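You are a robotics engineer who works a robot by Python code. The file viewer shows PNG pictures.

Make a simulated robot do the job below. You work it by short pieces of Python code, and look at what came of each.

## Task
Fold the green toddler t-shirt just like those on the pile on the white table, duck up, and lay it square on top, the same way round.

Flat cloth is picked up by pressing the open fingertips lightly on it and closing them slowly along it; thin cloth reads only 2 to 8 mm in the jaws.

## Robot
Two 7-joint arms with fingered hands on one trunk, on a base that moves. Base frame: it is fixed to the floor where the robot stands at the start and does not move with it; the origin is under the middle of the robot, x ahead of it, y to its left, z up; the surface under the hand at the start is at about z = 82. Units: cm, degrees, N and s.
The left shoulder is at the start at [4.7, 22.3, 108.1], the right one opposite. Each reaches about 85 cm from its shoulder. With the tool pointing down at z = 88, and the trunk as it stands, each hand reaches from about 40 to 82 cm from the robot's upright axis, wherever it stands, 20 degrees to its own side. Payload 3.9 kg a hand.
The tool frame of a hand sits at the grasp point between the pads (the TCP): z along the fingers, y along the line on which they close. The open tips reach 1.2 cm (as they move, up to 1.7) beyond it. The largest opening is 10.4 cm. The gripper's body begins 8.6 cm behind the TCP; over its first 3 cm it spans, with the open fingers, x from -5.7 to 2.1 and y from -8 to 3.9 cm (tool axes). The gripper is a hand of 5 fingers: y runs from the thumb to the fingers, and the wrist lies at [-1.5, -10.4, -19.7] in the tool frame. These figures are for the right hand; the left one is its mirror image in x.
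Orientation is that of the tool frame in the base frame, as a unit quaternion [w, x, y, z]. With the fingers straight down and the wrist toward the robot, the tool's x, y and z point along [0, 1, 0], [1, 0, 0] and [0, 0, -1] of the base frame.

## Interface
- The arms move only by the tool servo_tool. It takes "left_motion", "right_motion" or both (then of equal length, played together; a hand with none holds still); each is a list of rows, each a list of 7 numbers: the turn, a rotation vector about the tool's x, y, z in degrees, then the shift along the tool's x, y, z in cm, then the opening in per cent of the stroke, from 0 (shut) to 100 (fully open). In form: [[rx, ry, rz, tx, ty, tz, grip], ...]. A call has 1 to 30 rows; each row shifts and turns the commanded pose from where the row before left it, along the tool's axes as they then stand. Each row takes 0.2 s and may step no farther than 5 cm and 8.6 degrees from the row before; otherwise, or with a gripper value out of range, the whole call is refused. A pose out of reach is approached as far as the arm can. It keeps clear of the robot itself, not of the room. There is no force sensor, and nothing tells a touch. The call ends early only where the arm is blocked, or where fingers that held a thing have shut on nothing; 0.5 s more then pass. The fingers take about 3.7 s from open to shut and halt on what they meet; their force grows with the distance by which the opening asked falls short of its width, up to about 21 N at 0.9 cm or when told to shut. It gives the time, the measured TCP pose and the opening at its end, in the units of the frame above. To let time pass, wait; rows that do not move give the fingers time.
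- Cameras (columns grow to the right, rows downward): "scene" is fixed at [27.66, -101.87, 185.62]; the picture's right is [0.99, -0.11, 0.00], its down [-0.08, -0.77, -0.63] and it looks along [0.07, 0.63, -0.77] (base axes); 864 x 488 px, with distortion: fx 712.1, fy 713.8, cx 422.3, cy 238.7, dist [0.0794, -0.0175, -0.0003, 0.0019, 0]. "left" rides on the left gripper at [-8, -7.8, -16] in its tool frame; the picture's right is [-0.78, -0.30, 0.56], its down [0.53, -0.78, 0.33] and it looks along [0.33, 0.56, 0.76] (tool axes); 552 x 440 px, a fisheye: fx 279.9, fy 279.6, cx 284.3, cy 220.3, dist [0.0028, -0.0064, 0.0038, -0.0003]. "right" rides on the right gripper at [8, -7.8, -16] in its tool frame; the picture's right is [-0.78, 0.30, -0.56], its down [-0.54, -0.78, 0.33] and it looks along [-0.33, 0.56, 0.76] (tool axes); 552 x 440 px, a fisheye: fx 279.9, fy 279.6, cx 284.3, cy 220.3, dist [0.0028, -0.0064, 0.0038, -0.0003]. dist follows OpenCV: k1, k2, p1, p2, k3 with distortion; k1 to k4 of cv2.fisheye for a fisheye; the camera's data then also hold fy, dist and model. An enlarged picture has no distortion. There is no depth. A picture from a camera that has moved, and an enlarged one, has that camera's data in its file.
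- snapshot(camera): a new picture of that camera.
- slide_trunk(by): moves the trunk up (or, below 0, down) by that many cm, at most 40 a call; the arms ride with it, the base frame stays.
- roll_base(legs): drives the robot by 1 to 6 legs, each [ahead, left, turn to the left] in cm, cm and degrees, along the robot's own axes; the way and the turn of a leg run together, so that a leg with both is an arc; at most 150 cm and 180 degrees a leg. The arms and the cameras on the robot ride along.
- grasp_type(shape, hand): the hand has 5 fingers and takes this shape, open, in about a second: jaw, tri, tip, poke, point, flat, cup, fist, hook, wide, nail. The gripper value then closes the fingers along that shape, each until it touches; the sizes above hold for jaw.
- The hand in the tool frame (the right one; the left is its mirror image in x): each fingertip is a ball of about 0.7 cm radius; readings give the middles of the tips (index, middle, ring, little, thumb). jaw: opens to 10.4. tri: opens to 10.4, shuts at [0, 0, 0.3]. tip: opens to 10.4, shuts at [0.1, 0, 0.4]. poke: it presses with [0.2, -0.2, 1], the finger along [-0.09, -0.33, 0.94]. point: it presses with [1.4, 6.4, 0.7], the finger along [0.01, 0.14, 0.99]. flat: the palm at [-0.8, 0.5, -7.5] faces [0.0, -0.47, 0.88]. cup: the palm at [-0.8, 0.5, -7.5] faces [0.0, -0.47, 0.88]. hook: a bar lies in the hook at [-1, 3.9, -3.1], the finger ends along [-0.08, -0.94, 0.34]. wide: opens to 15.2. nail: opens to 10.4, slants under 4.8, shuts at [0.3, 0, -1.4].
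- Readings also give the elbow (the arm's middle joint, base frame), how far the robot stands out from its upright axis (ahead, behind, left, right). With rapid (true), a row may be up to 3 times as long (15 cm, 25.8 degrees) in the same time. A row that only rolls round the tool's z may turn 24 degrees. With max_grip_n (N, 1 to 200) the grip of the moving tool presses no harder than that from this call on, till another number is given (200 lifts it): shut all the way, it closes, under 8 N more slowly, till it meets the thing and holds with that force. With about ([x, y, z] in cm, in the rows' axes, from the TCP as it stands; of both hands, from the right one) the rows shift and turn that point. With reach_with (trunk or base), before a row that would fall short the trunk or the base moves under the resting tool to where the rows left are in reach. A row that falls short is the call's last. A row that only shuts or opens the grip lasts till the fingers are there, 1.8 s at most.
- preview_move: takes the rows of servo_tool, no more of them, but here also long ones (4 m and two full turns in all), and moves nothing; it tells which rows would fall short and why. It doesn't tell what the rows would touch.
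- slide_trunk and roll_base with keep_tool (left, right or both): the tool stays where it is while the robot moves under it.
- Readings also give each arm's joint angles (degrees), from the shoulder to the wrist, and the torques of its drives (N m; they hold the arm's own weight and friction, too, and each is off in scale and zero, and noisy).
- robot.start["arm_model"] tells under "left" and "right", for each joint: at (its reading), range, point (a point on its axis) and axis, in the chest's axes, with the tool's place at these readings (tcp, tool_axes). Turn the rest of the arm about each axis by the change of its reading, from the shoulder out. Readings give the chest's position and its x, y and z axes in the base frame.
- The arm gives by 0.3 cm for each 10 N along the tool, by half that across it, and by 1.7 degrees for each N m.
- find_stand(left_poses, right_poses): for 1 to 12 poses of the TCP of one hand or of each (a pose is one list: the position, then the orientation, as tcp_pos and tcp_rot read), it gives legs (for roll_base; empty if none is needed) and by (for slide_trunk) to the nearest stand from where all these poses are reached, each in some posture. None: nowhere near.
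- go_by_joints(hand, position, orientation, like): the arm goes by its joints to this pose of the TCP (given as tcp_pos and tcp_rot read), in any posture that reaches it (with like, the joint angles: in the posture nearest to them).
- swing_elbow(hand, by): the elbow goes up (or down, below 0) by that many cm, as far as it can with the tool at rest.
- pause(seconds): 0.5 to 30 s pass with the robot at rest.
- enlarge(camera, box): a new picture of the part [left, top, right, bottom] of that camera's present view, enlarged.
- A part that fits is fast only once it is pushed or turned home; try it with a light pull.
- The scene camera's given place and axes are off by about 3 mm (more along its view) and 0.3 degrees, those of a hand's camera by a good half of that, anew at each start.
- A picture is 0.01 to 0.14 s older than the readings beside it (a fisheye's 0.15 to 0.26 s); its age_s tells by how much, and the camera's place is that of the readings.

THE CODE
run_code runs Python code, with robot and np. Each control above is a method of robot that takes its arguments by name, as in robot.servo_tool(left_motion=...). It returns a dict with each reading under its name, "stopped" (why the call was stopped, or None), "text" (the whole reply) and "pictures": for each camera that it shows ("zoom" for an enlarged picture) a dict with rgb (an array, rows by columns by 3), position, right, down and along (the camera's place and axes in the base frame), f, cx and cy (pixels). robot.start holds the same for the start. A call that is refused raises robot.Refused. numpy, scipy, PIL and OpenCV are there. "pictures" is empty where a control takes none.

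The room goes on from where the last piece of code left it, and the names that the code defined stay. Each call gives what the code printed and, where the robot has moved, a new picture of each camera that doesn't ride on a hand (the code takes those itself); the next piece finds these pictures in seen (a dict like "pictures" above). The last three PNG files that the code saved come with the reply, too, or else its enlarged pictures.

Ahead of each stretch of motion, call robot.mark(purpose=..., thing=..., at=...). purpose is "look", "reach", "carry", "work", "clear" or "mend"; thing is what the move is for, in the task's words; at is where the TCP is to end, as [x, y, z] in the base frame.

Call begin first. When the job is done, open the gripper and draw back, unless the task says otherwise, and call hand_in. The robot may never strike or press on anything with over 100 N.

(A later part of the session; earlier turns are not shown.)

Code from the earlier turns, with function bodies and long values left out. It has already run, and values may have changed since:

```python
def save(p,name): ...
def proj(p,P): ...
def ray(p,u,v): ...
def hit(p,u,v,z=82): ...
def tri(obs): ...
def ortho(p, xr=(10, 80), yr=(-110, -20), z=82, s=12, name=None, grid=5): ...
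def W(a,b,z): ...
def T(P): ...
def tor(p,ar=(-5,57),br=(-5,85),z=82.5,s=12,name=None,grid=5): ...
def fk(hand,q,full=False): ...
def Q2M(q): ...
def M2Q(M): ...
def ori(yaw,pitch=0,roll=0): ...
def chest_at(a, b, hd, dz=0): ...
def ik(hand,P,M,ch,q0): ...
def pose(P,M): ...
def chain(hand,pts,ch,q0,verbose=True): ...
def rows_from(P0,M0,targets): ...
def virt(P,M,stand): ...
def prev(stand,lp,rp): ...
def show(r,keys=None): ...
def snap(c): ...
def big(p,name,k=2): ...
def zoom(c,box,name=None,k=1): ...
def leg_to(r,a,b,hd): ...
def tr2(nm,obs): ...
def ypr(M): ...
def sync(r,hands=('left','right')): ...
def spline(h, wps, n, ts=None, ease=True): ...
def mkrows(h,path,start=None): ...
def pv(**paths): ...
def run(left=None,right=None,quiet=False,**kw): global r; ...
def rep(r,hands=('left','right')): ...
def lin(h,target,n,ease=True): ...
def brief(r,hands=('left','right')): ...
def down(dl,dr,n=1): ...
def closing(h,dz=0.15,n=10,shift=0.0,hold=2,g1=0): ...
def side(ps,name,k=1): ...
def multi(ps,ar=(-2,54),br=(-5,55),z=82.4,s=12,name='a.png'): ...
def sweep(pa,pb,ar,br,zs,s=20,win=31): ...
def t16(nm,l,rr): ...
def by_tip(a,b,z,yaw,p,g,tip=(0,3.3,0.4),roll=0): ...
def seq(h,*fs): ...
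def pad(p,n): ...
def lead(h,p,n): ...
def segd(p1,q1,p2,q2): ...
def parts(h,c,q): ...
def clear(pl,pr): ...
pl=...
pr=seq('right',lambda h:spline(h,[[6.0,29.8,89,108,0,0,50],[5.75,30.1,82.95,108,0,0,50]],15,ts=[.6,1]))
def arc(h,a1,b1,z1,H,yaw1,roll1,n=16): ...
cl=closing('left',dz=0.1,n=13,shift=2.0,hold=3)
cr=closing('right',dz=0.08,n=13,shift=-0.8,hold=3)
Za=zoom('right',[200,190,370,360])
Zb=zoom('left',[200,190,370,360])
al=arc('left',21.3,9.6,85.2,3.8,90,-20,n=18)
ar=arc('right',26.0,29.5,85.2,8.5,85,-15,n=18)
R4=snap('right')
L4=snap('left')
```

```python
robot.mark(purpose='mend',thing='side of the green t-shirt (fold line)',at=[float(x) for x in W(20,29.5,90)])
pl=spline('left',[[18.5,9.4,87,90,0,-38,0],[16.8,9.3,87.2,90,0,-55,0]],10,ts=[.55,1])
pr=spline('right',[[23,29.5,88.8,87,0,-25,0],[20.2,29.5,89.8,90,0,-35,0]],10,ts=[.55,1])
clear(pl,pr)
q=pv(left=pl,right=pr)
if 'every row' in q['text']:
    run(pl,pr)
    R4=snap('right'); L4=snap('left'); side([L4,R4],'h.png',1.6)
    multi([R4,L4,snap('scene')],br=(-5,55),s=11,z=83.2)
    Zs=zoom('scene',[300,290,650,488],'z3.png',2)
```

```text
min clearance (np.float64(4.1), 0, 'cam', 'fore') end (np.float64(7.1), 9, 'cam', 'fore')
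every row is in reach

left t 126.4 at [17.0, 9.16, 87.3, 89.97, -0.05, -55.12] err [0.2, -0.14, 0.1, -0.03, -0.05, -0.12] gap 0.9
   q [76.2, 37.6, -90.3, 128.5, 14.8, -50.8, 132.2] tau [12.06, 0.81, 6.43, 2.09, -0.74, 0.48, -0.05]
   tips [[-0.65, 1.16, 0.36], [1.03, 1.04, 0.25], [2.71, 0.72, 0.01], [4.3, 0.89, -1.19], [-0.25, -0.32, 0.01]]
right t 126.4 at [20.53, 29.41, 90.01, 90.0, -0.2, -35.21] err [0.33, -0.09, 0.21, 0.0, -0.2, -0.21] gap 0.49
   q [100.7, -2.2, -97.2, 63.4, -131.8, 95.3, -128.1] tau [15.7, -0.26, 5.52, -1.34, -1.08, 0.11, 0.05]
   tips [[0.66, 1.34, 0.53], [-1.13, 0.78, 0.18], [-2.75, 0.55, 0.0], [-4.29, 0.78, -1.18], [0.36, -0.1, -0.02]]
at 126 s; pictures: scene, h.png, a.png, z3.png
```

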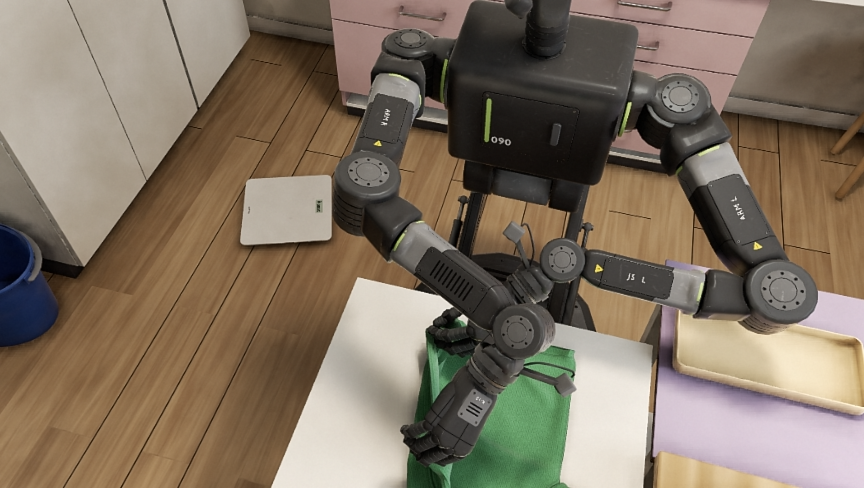

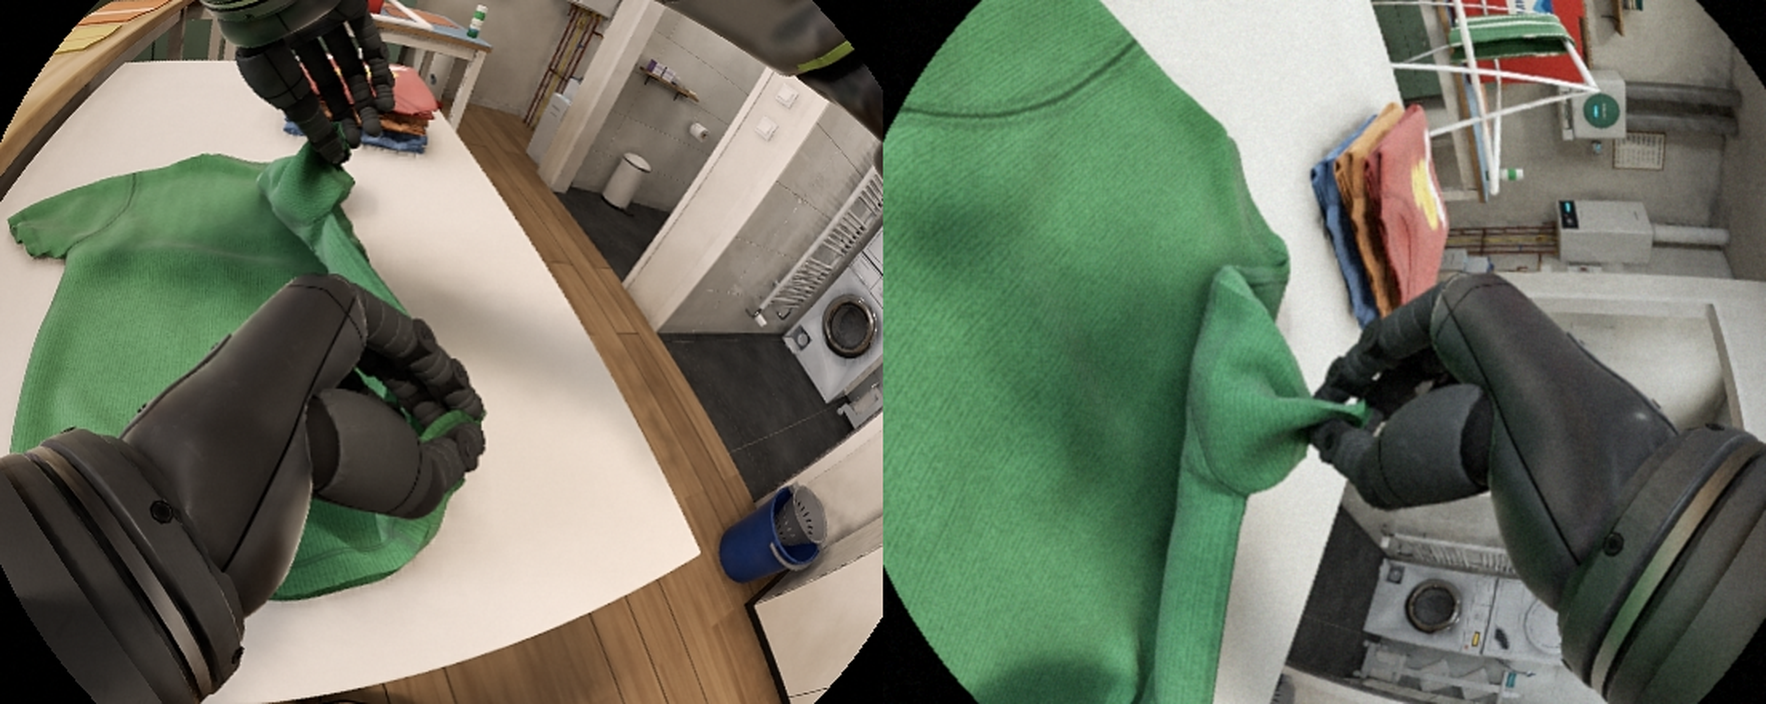

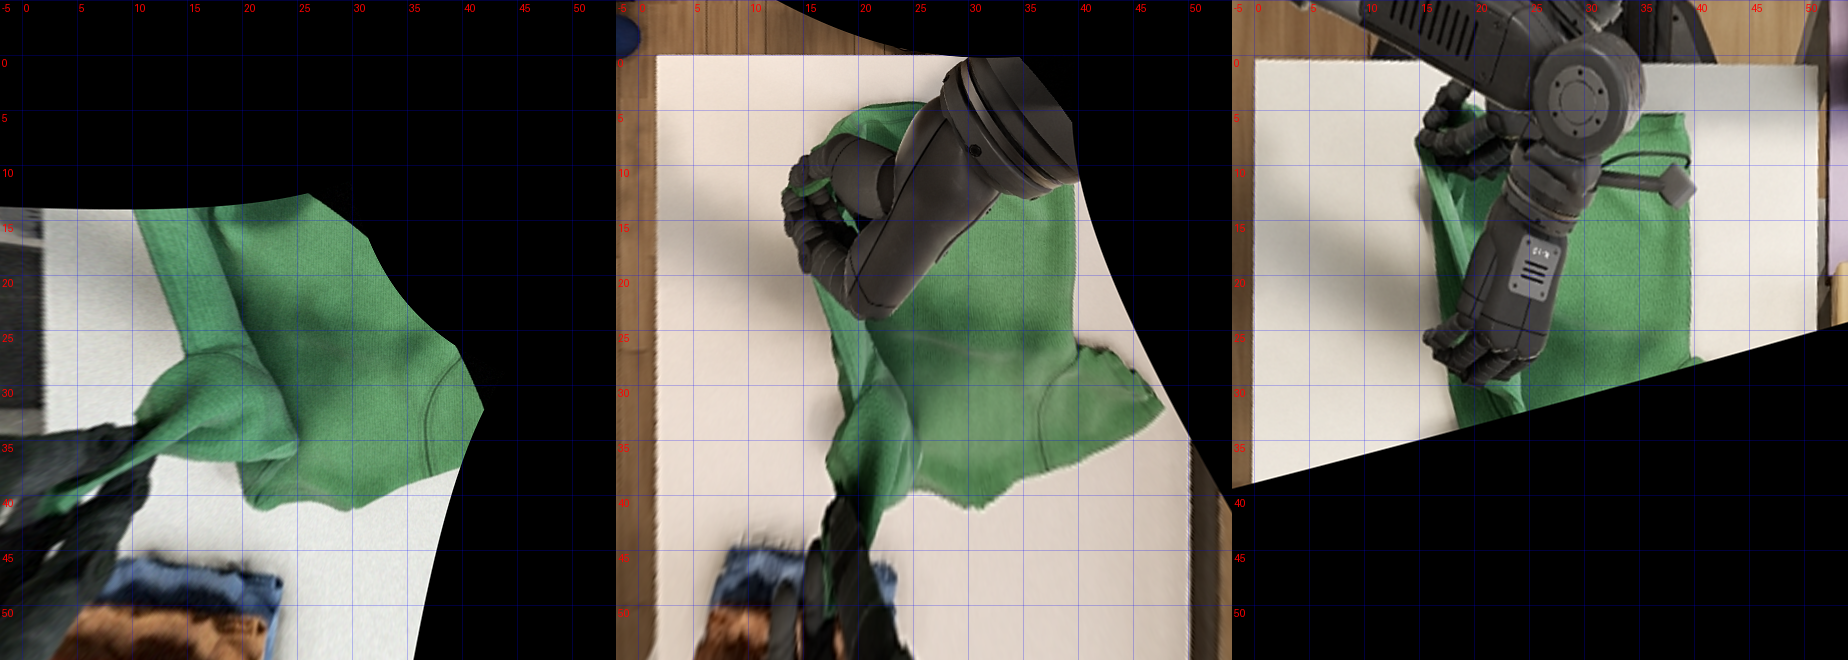

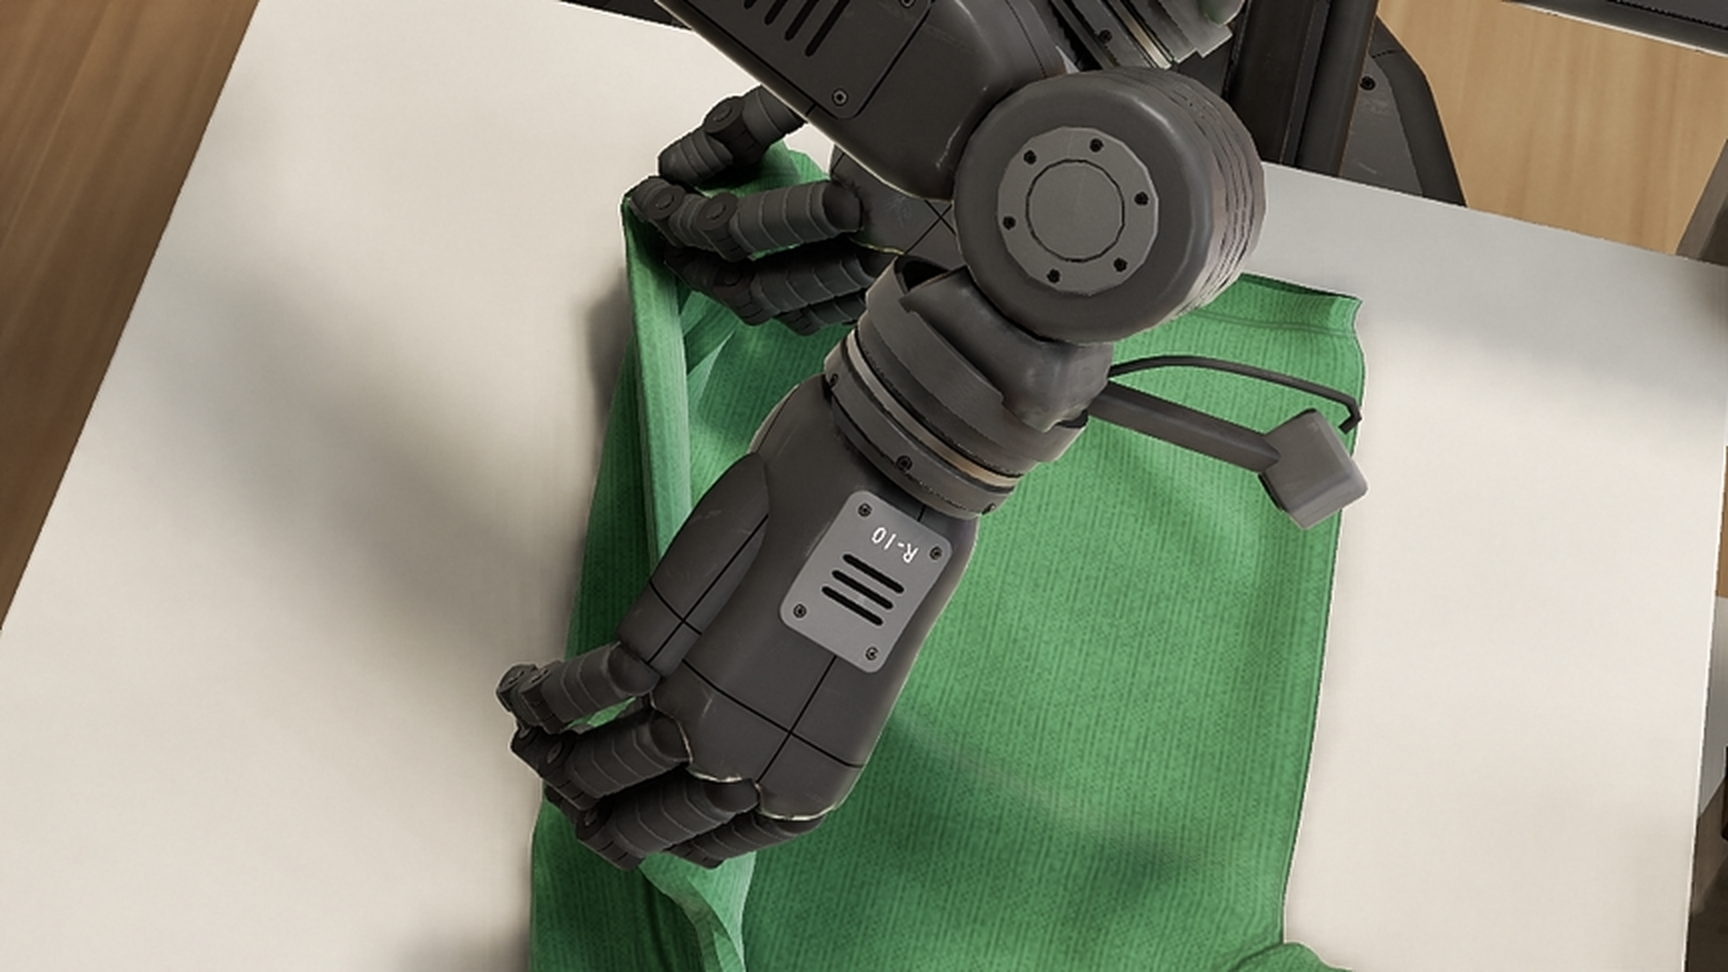

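```python
pr=spline('right',[[17.5,31.3,90.2,90,0,-38,0],[14.5,31.8,89.6,90,0,-40,0]],8,ts=[.5,1])
pl=lin('left',[16.8,10.0,87.2,90,0,-55,0],8)
clear(pl,pr)
q=pv(left=pl,right=pr)
if 'every row' in q['text']:
    run(pl,pr)
    R4=snap('right'); L4=snap('left'); side([L4,R4],'h.png',1.6)
    multi([R4,L4,snap('scene')],br=(-5,55),s=11,z=83.2)
```

```text
min clearance (np.float64(7.2), 0, 'cam', 'fore') end (np.float64(8.9), 7, 'palm', 'fore')
every row is in reach

left t 128.5 at [17.01, 9.83, 87.28, 89.97, -0.05, -55.12] err [0.21, -0.17, 0.08, -0.03, -0.05, -0.12] gap 0.9
   q [76.5, 37.6, -90.1, 127.3, 15.6, -49.7, 131.6] tau [12.6, 1.69, 6.12, 2.56, -0.79, 0.44, -0.02]
   tips [[-0.65, 1.16, 0.36], [1.03, 1.04, 0.25], [2.71, 0.72, 0.01], [4.3, 0.89, -1.19], [-0.25, -0.32, 0.01]]
right t 128.5 at [14.82, 31.76, 89.84, 89.94, 0.14, -39.83] err [0.32, -0.04, 0.24, -0.06, 0.14, 0.17] gap 0.49
   q [101.3, 2.7, -100.7, 63.7, -133.3, 92.6, -132.2] tau [16.18, 0.26, 5.86, -1.08, -1.11, 0.18, 0.01]
   tips [[0.66, 1.34, 0.53], [-1.13, 0.78, 0.18], [-2.75, 0.55, 0.0], [-4.29, 0.78, -1.18], [0.36, -0.1, -0.02]]
at 129 s; pictures: scene, h.png, a.png
```

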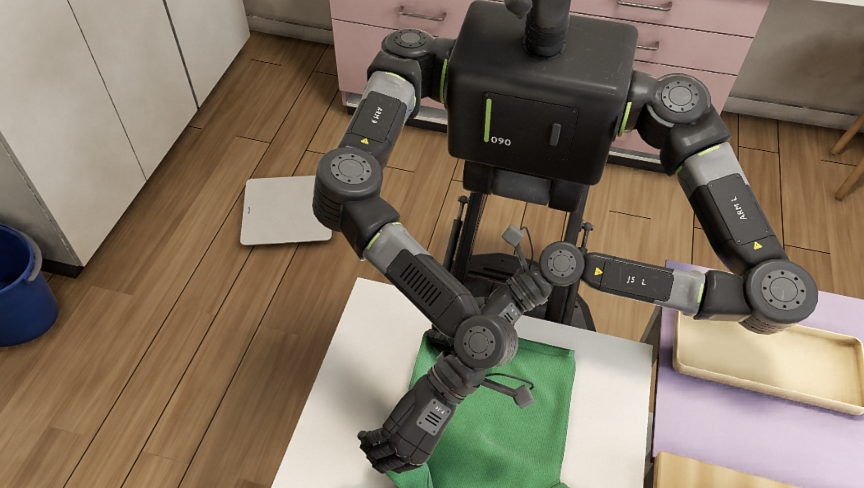

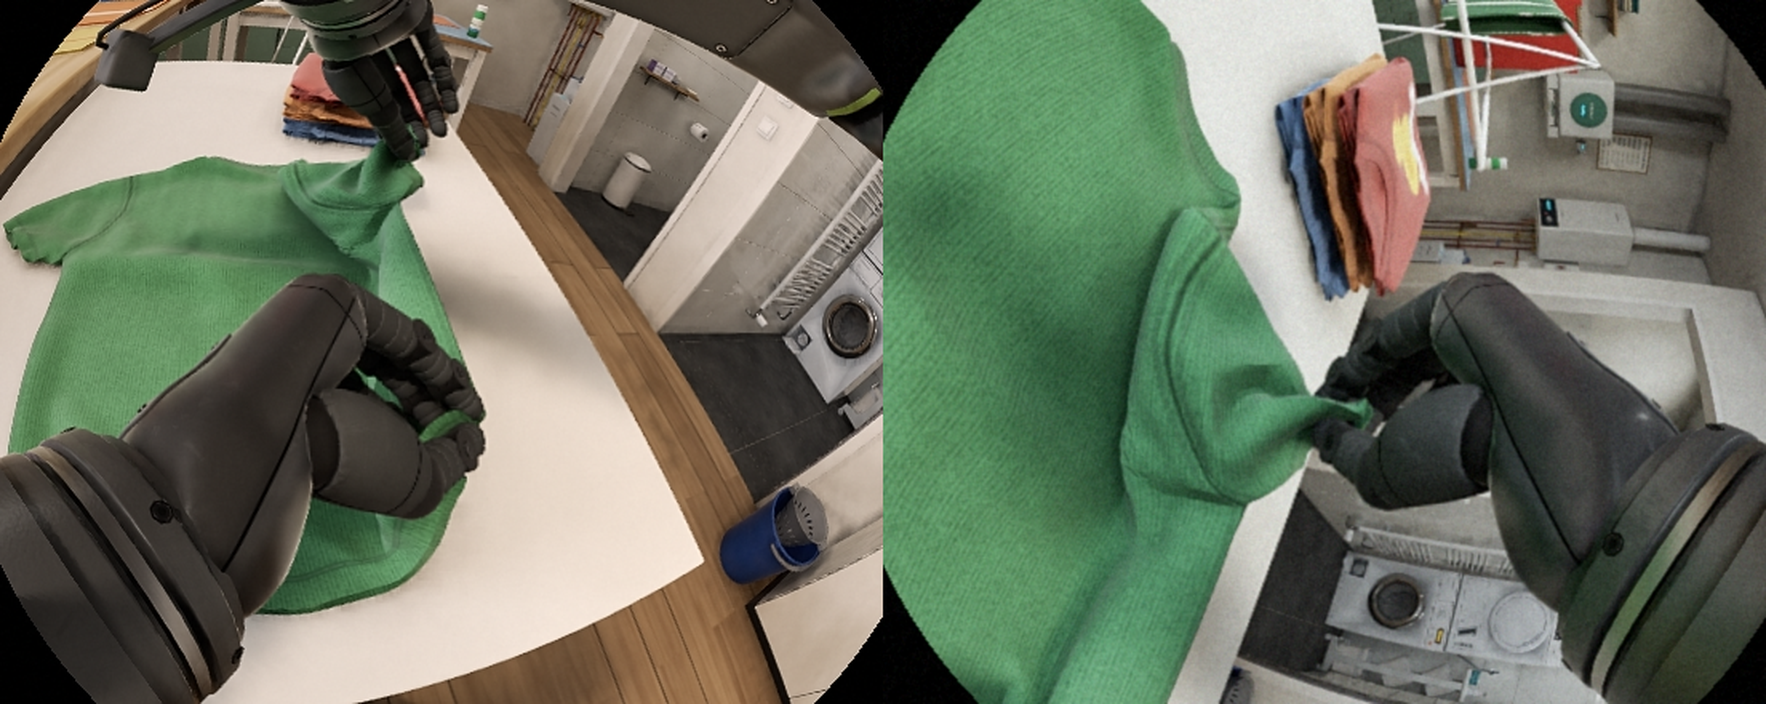

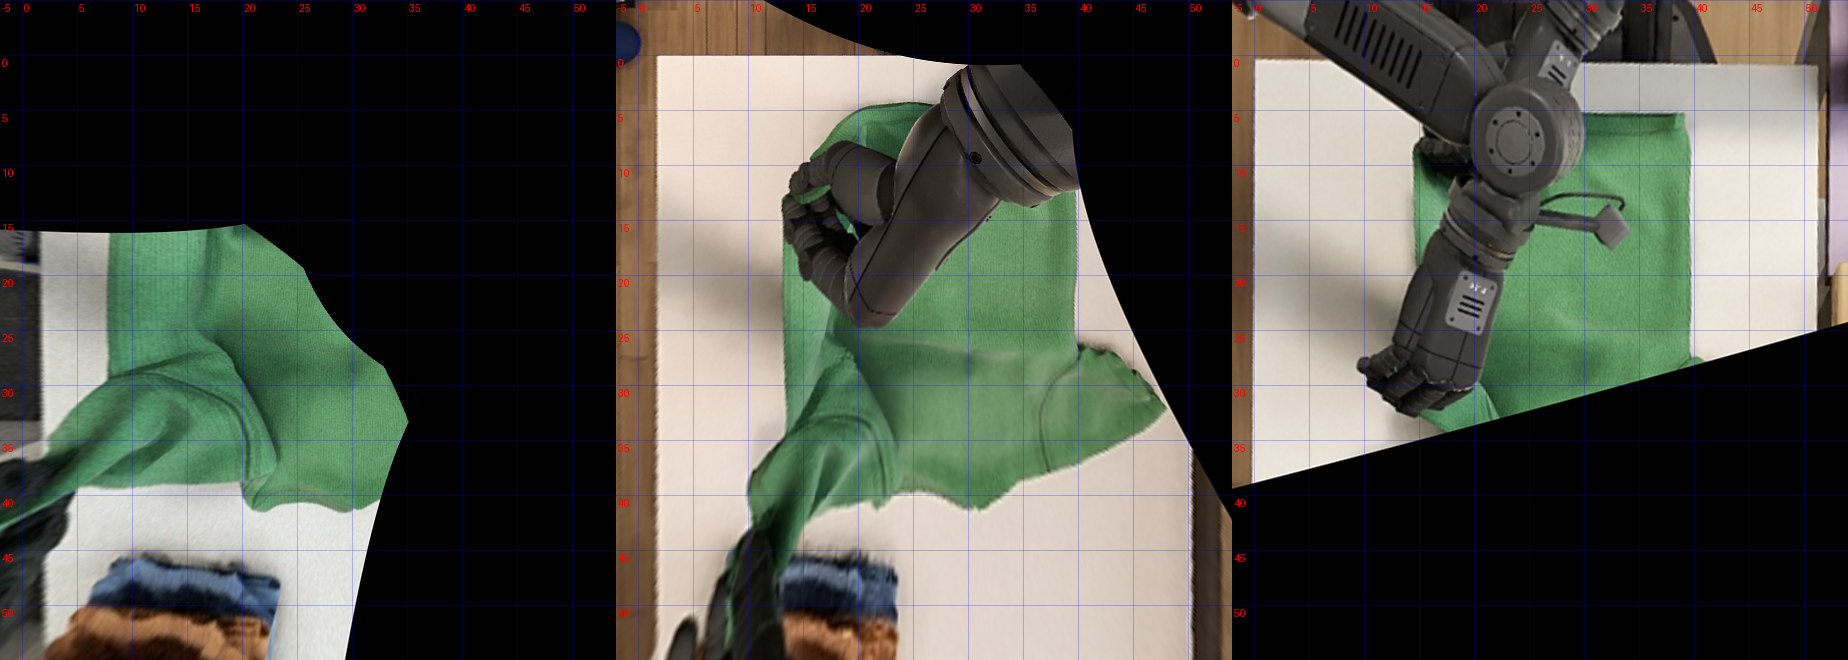

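```python
pr=spline('right',[[10,31.6,88,92,0,-28,0],[6.2,31.2,85.2,95,0,-12,0]],9,ts=[.5,1])
pl=spline('left',[[14.8,10.2,86.6,90,0,-40,0],[13.2,10.1,85.2,90,0,-22,0]],9,ts=[.5,1])
clear(pl,pr)
q=pv(left=pl,right=pr)
if 'every row' in q['text']:
    run(pl,pr)
    R4=snap('right'); L4=snap('left'); side([L4,R4],'h.png',1.6)
    multi([R4,L4,snap('scene')],br=(-5,55),s=11,z=82.7)
```

```text
min clearance (np.float64(8.6), 8, 'cam', 'fore') end (np.float64(8.6), 8, 'cam', 'fore')
every row is in reach

left t 131.4 at [13.37, 9.88, 85.31, 89.87, 0.23, -22.12] err [0.17, -0.22, 0.11, -0.13, 0.23, -0.12] gap 0.9
   q [93.5, 14.6, -96.1, 116.5, 41.1, -77.9, 117.4] tau [14.3, 0.66, 6.88, 0.45, -0.82, 0.13, 0.04]
   tips [[-0.65, 1.16, 0.36], [1.03, 1.04, 0.25], [2.71, 0.72, 0.01], [4.3, 0.89, -1.19], [-0.25, -0.32, 0.01]]
right t 131.4 at [6.4, 31.1, 85.43, 94.85, -0.28, -12.08] err [0.2, -0.1, 0.23, -0.15, -0.28, -0.08] gap 0.49
   q [94.2, 28.2, -90.4, 81.3, -129.9, 77.4, -122.1] tau [15.38, -0.34, 7.4, -0.1, -0.99, -0.08, 0.02]
   tips [[0.66, 1.34, 0.53], [-1.06, 0.69, 0.24], [-2.75, 0.55, 0.0], [-4.29, 0.78, -1.18], [0.36, -0.1, -0.02]]
at 131 s; pictures: scene, h.png, a.png
```

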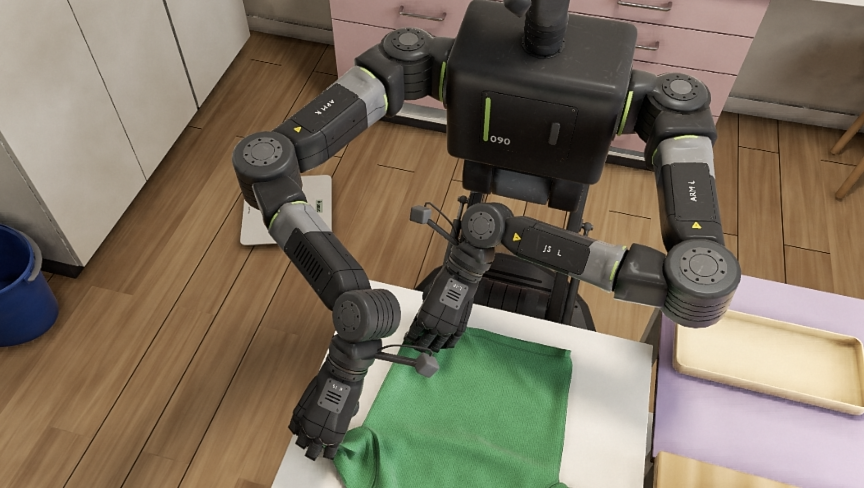

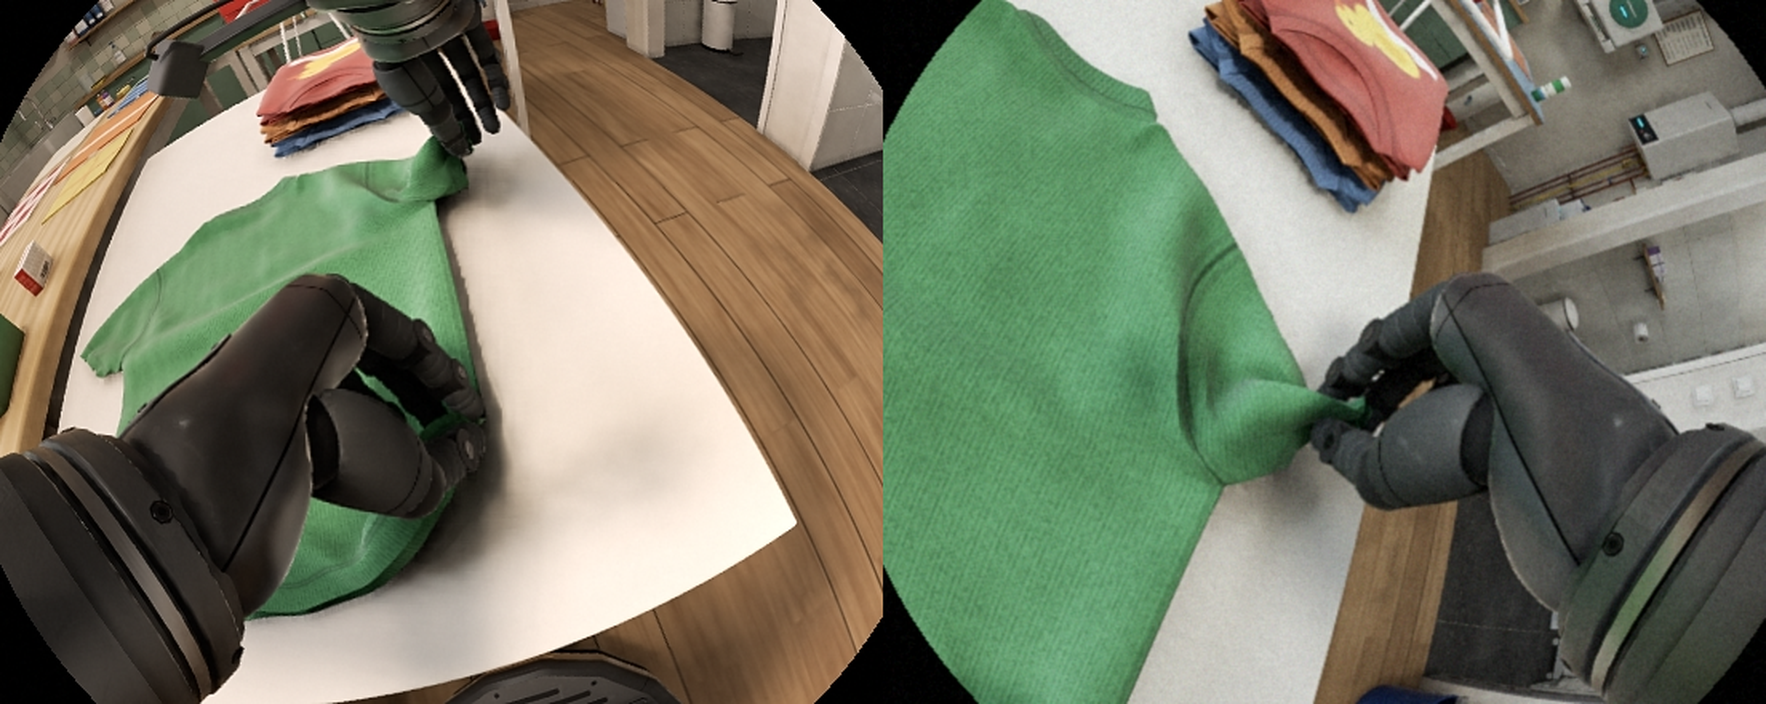

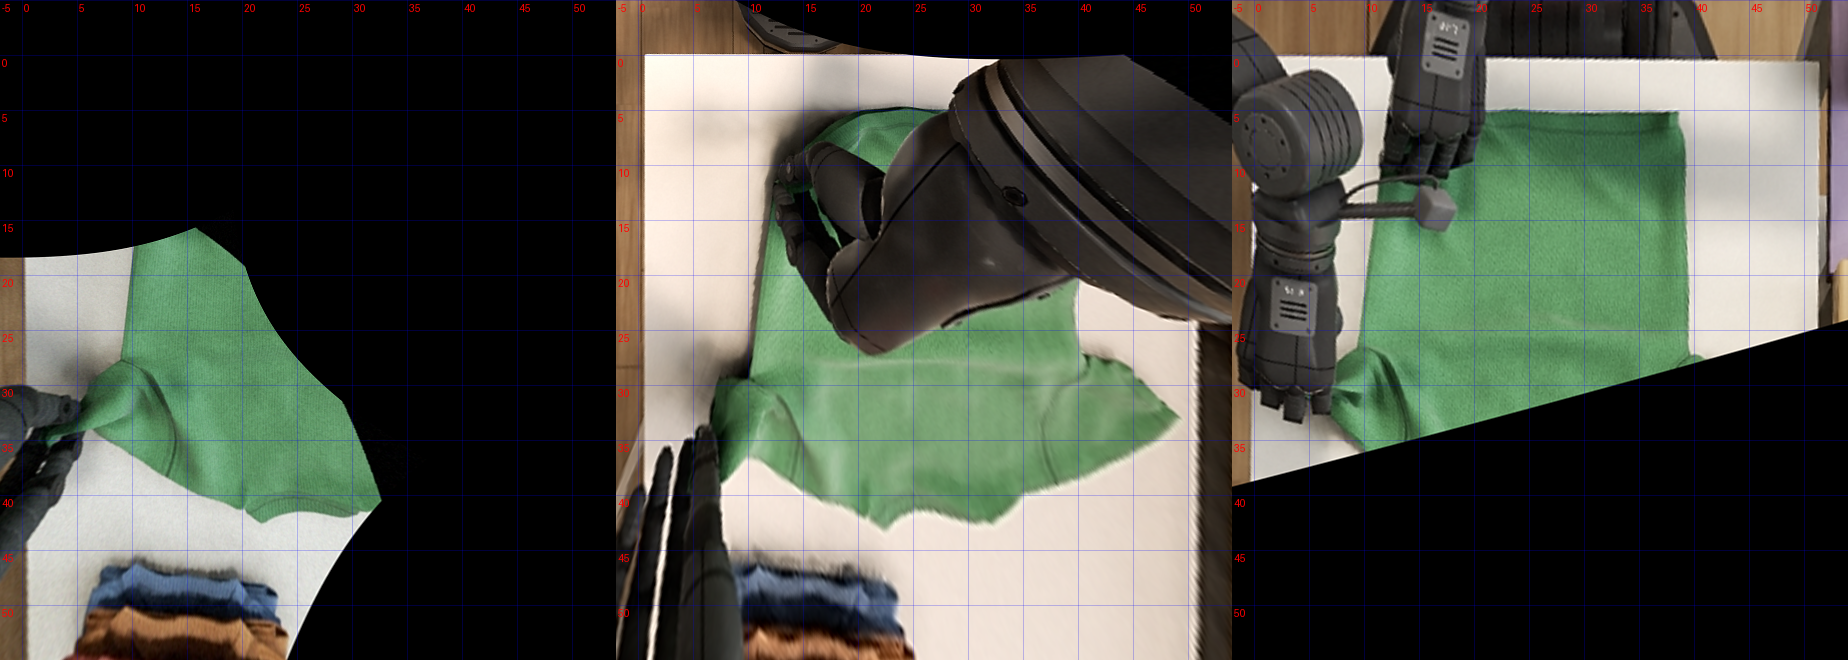

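```python
robot.mark(purpose='work',thing='side of the green t-shirt (fold it in)',at=[float(x) for x in W(19.5,31,88.3)])
pr=spline('right',[[9.8,31.2,88.3,90,0,-32,0],[14.5,31.1,89.3,86,0,-46,0],[18.5,31,88.6,84,0,-50,0]],13,ts=[.35,.7,1])
pl=spline('left',[[14.2,10.0,86.3,90,0,-38,0],[16.2,9.9,87.1,90,0,-54,0],[18.0,9.8,87.0,90,0,-60,0]],13,ts=[.35,.7,1])
clear(pl,pr)
q=pv(left=pl,right=pr)
if 'every row' in q['text']:
    run(pl,pr)
    R4=snap('right'); L4=snap('left'); side([L4,R4],'h.png',1.6)
    multi([R4,L4,snap('scene')],br=(-5,55),s=11,z=83.2)
    Zs=zoom('scene',[300,290,650,488],'z3.png',2)
```

```text
min clearance (np.float64(6.1), 12, 'palm', 'fore') end (np.float64(6.1), 12, 'palm', 'fore')
every row is in reach

left t 135.2 at [18.19, 9.54, 87.13, 90.01, 0.06, -59.9] err [0.19, -0.26, 0.13, 0.01, 0.06, 0.1] gap 0.9
   q [72.0, 41.5, -88.9, 128.0, 9.6, -43.9, 134.9] tau [12.46, 1.02, 6.19, 2.38, -0.69, 0.59, -0.07]
   tips [[-0.65, 1.16, 0.36], [1.03, 1.04, 0.25], [2.71, 0.72, 0.01], [4.3, 0.89, -1.19], [-0.25, -0.32, 0.01]]
right t 135.2 at [18.74, 30.9, 88.86, 83.76, -0.06, -49.88] err [0.24, -0.1, 0.26, -0.24, -0.06, 0.12] gap 0.49
   q [97.8, -4.7, -101.7, 60.5, -141.1, 95.6, -137.8] tau [15.49, -0.33, 5.41, -1.66, -1.16, 0.2, 0.04]
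   tips [[0.65, 1.51, 0.55], [-1.06, 0.69, 0.24], [-2.75, 0.55, 0.0], [-4.29, 0.78, -1.18], [0.36, -0.1, -0.02]]
at 135 s; pictures: scene, h.png, a.png, z3.png
```

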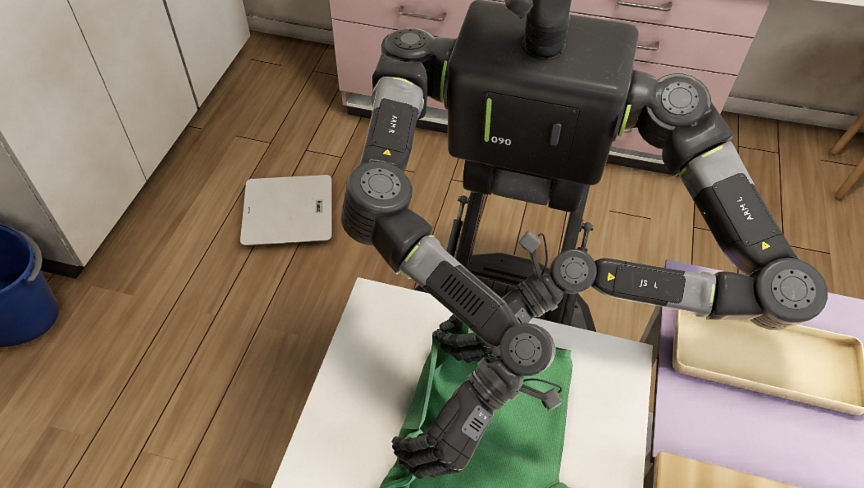

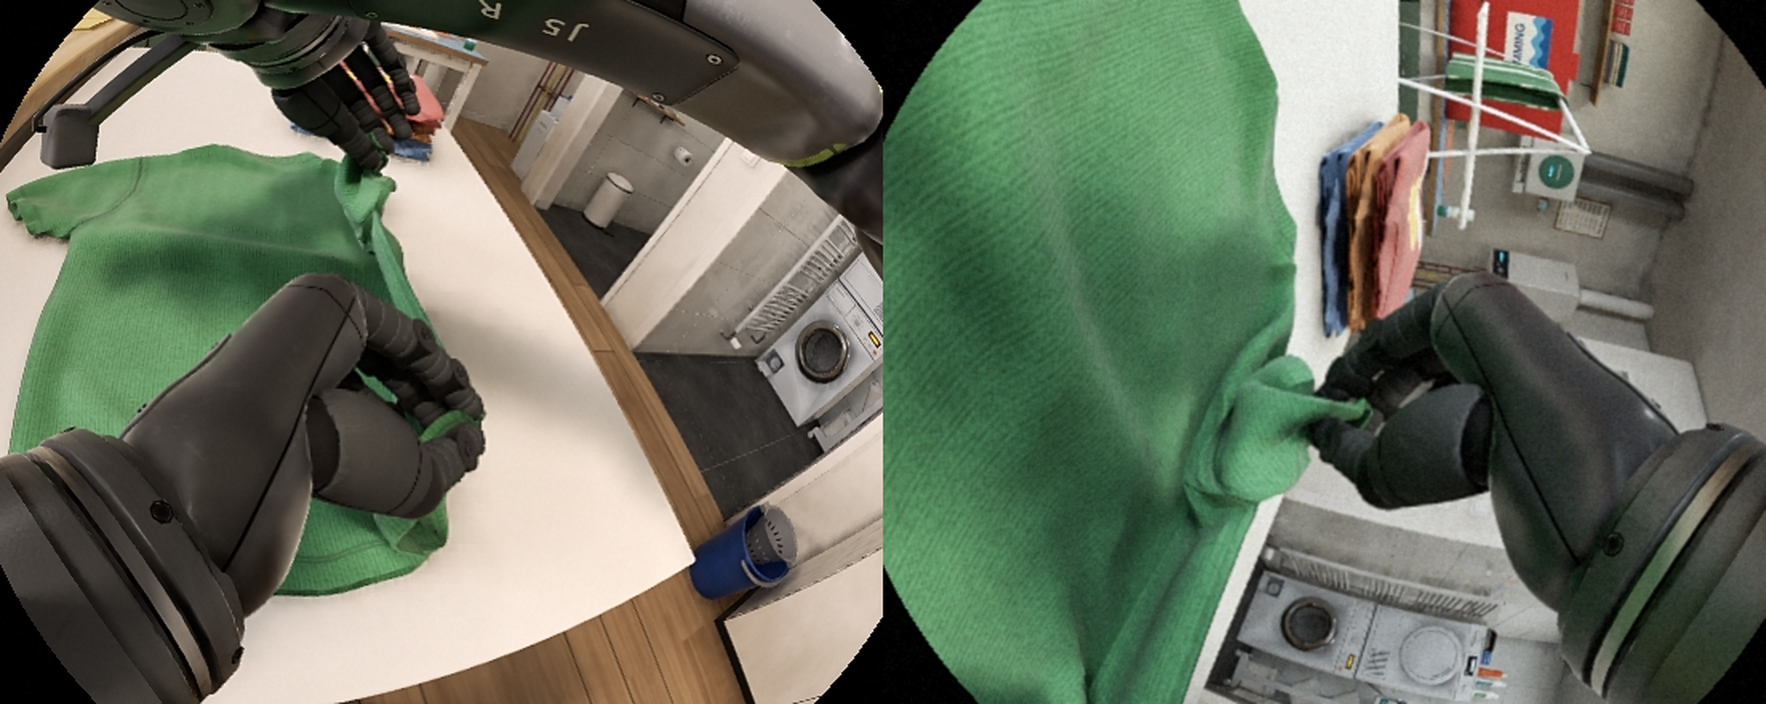

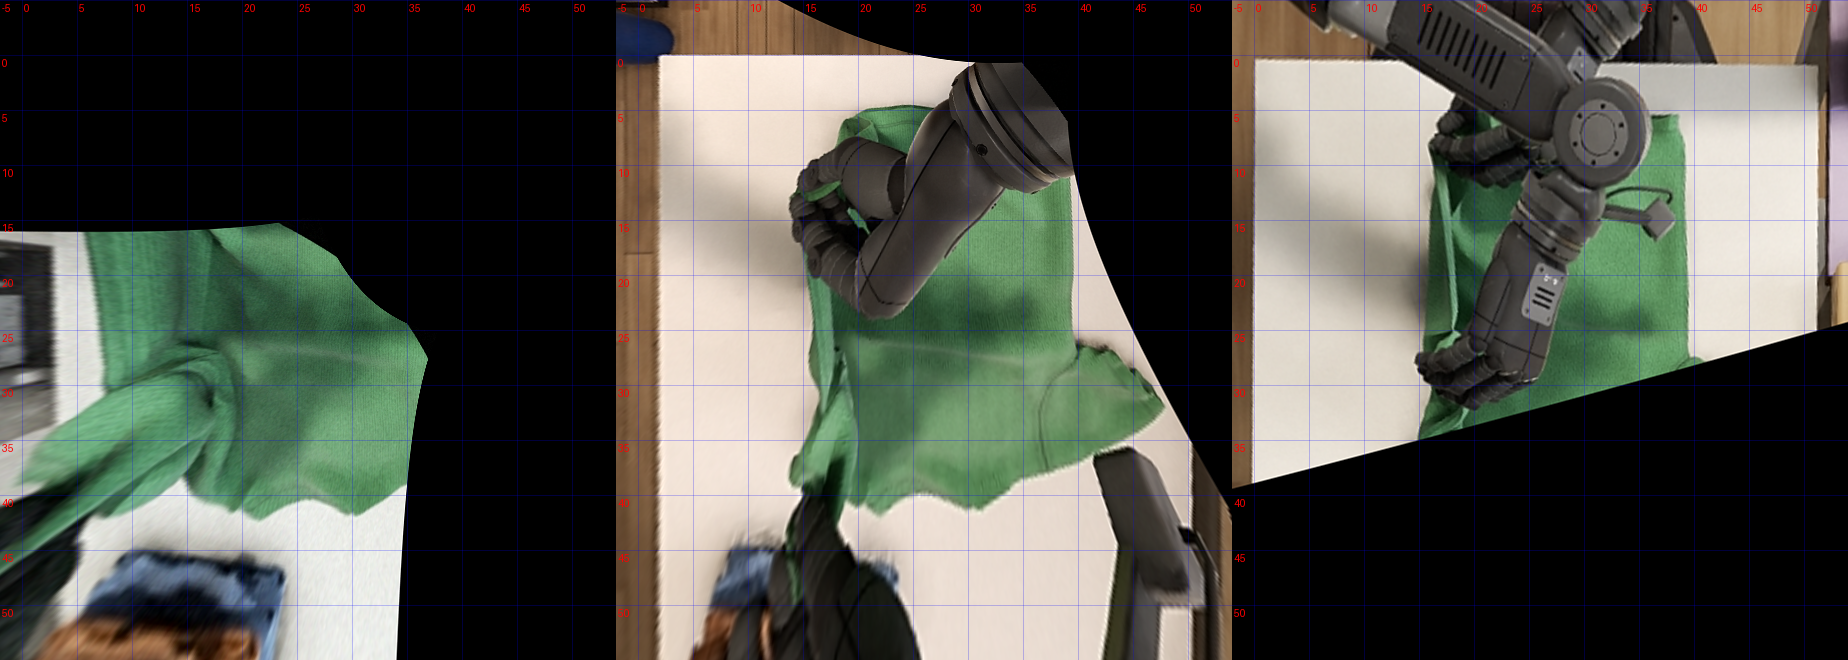

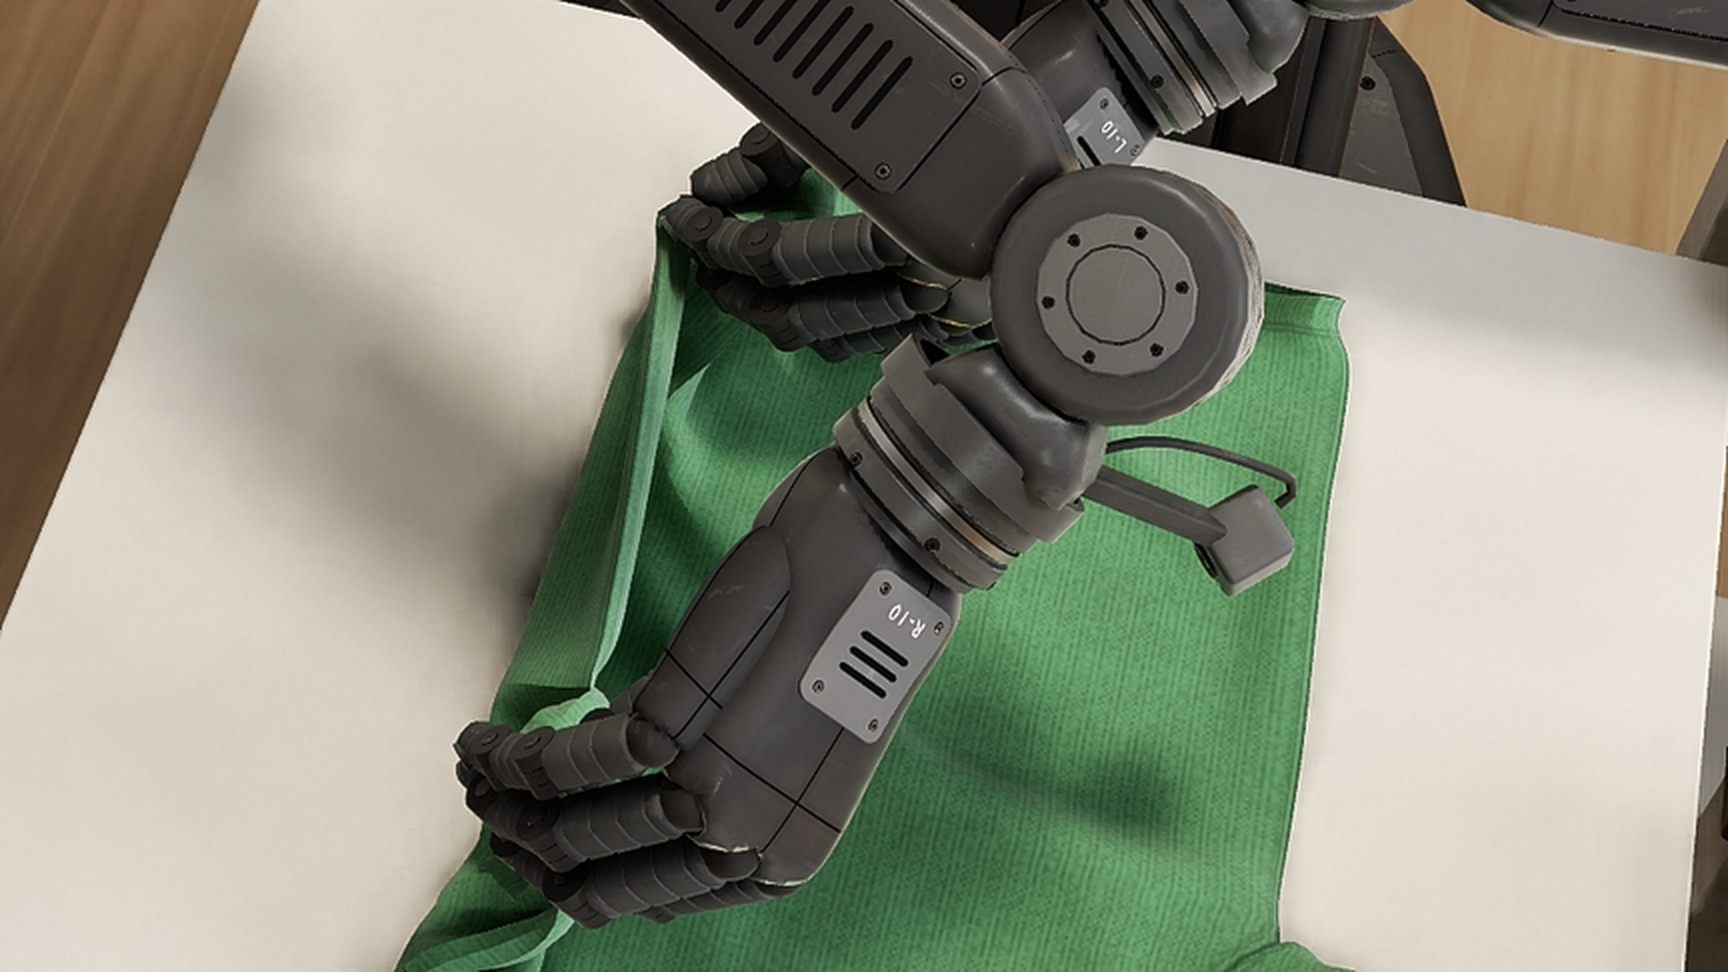

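```python
pr=lin('right',[23.3,30.8,87.8,84,0,-50,0],6)
pl=lin('left',[19.3,9.7,86.9,90,0,-62,0],6)
clear(pl,pr)
q=pv(left=pl,right=pr)
if 'every row' in q['text']:
    run(pl,pr)
    R4=snap('right'); L4=snap('left'); side([L4,R4],'h.png',1.6)
    multi([R4,L4,snap('scene')],br=(-5,55),s=11,z=83.2)
    Zs=zoom('scene',[300,290,650,488],'z3.png',2)
```

```text
min clearance (np.float64(4.5), 5, 'cam', 'fore') end (np.float64(4.5), 5, 'cam', 'fore')
every row is in reach

left t 136.9 at [19.52, 9.51, 87.0, 89.99, 0.05, -62.1] err [0.22, -0.19, 0.1, -0.01, 0.05, -0.1] gap 0.9
   q [69.5, 44.5, -87.6, 128.4, 7.5, -40.2, 135.9] tau [12.1, 2.16, 6.34, 2.83, -0.57, 0.61, -0.04]
   tips [[-0.65, 1.16, 0.36], [1.03, 1.04, 0.25], [2.71, 0.72, 0.01], [4.3, 0.89, -1.19], [-0.25, -0.32, 0.01]]
right t 136.9 at [23.58, 30.7, 88.1, 83.86, -0.01, -49.88] err [0.28, -0.1, 0.3, -0.14, -0.01, 0.12] gap 0.49
   q [96.2, -14.3, -102.3, 48.7, -140.5, 93.9, -139.1] tau [14.86, -0.12, 4.25, -1.16, -1.28, 0.16, 0.1]
   tips [[0.65, 1.51, 0.55], [-1.06, 0.69, 0.24], [-2.75, 0.55, 0.0], [-4.29, 0.78, -1.18], [0.36, -0.1, -0.02]]
at 137 s; pictures: scene, h.png, a.png, z3.png
```

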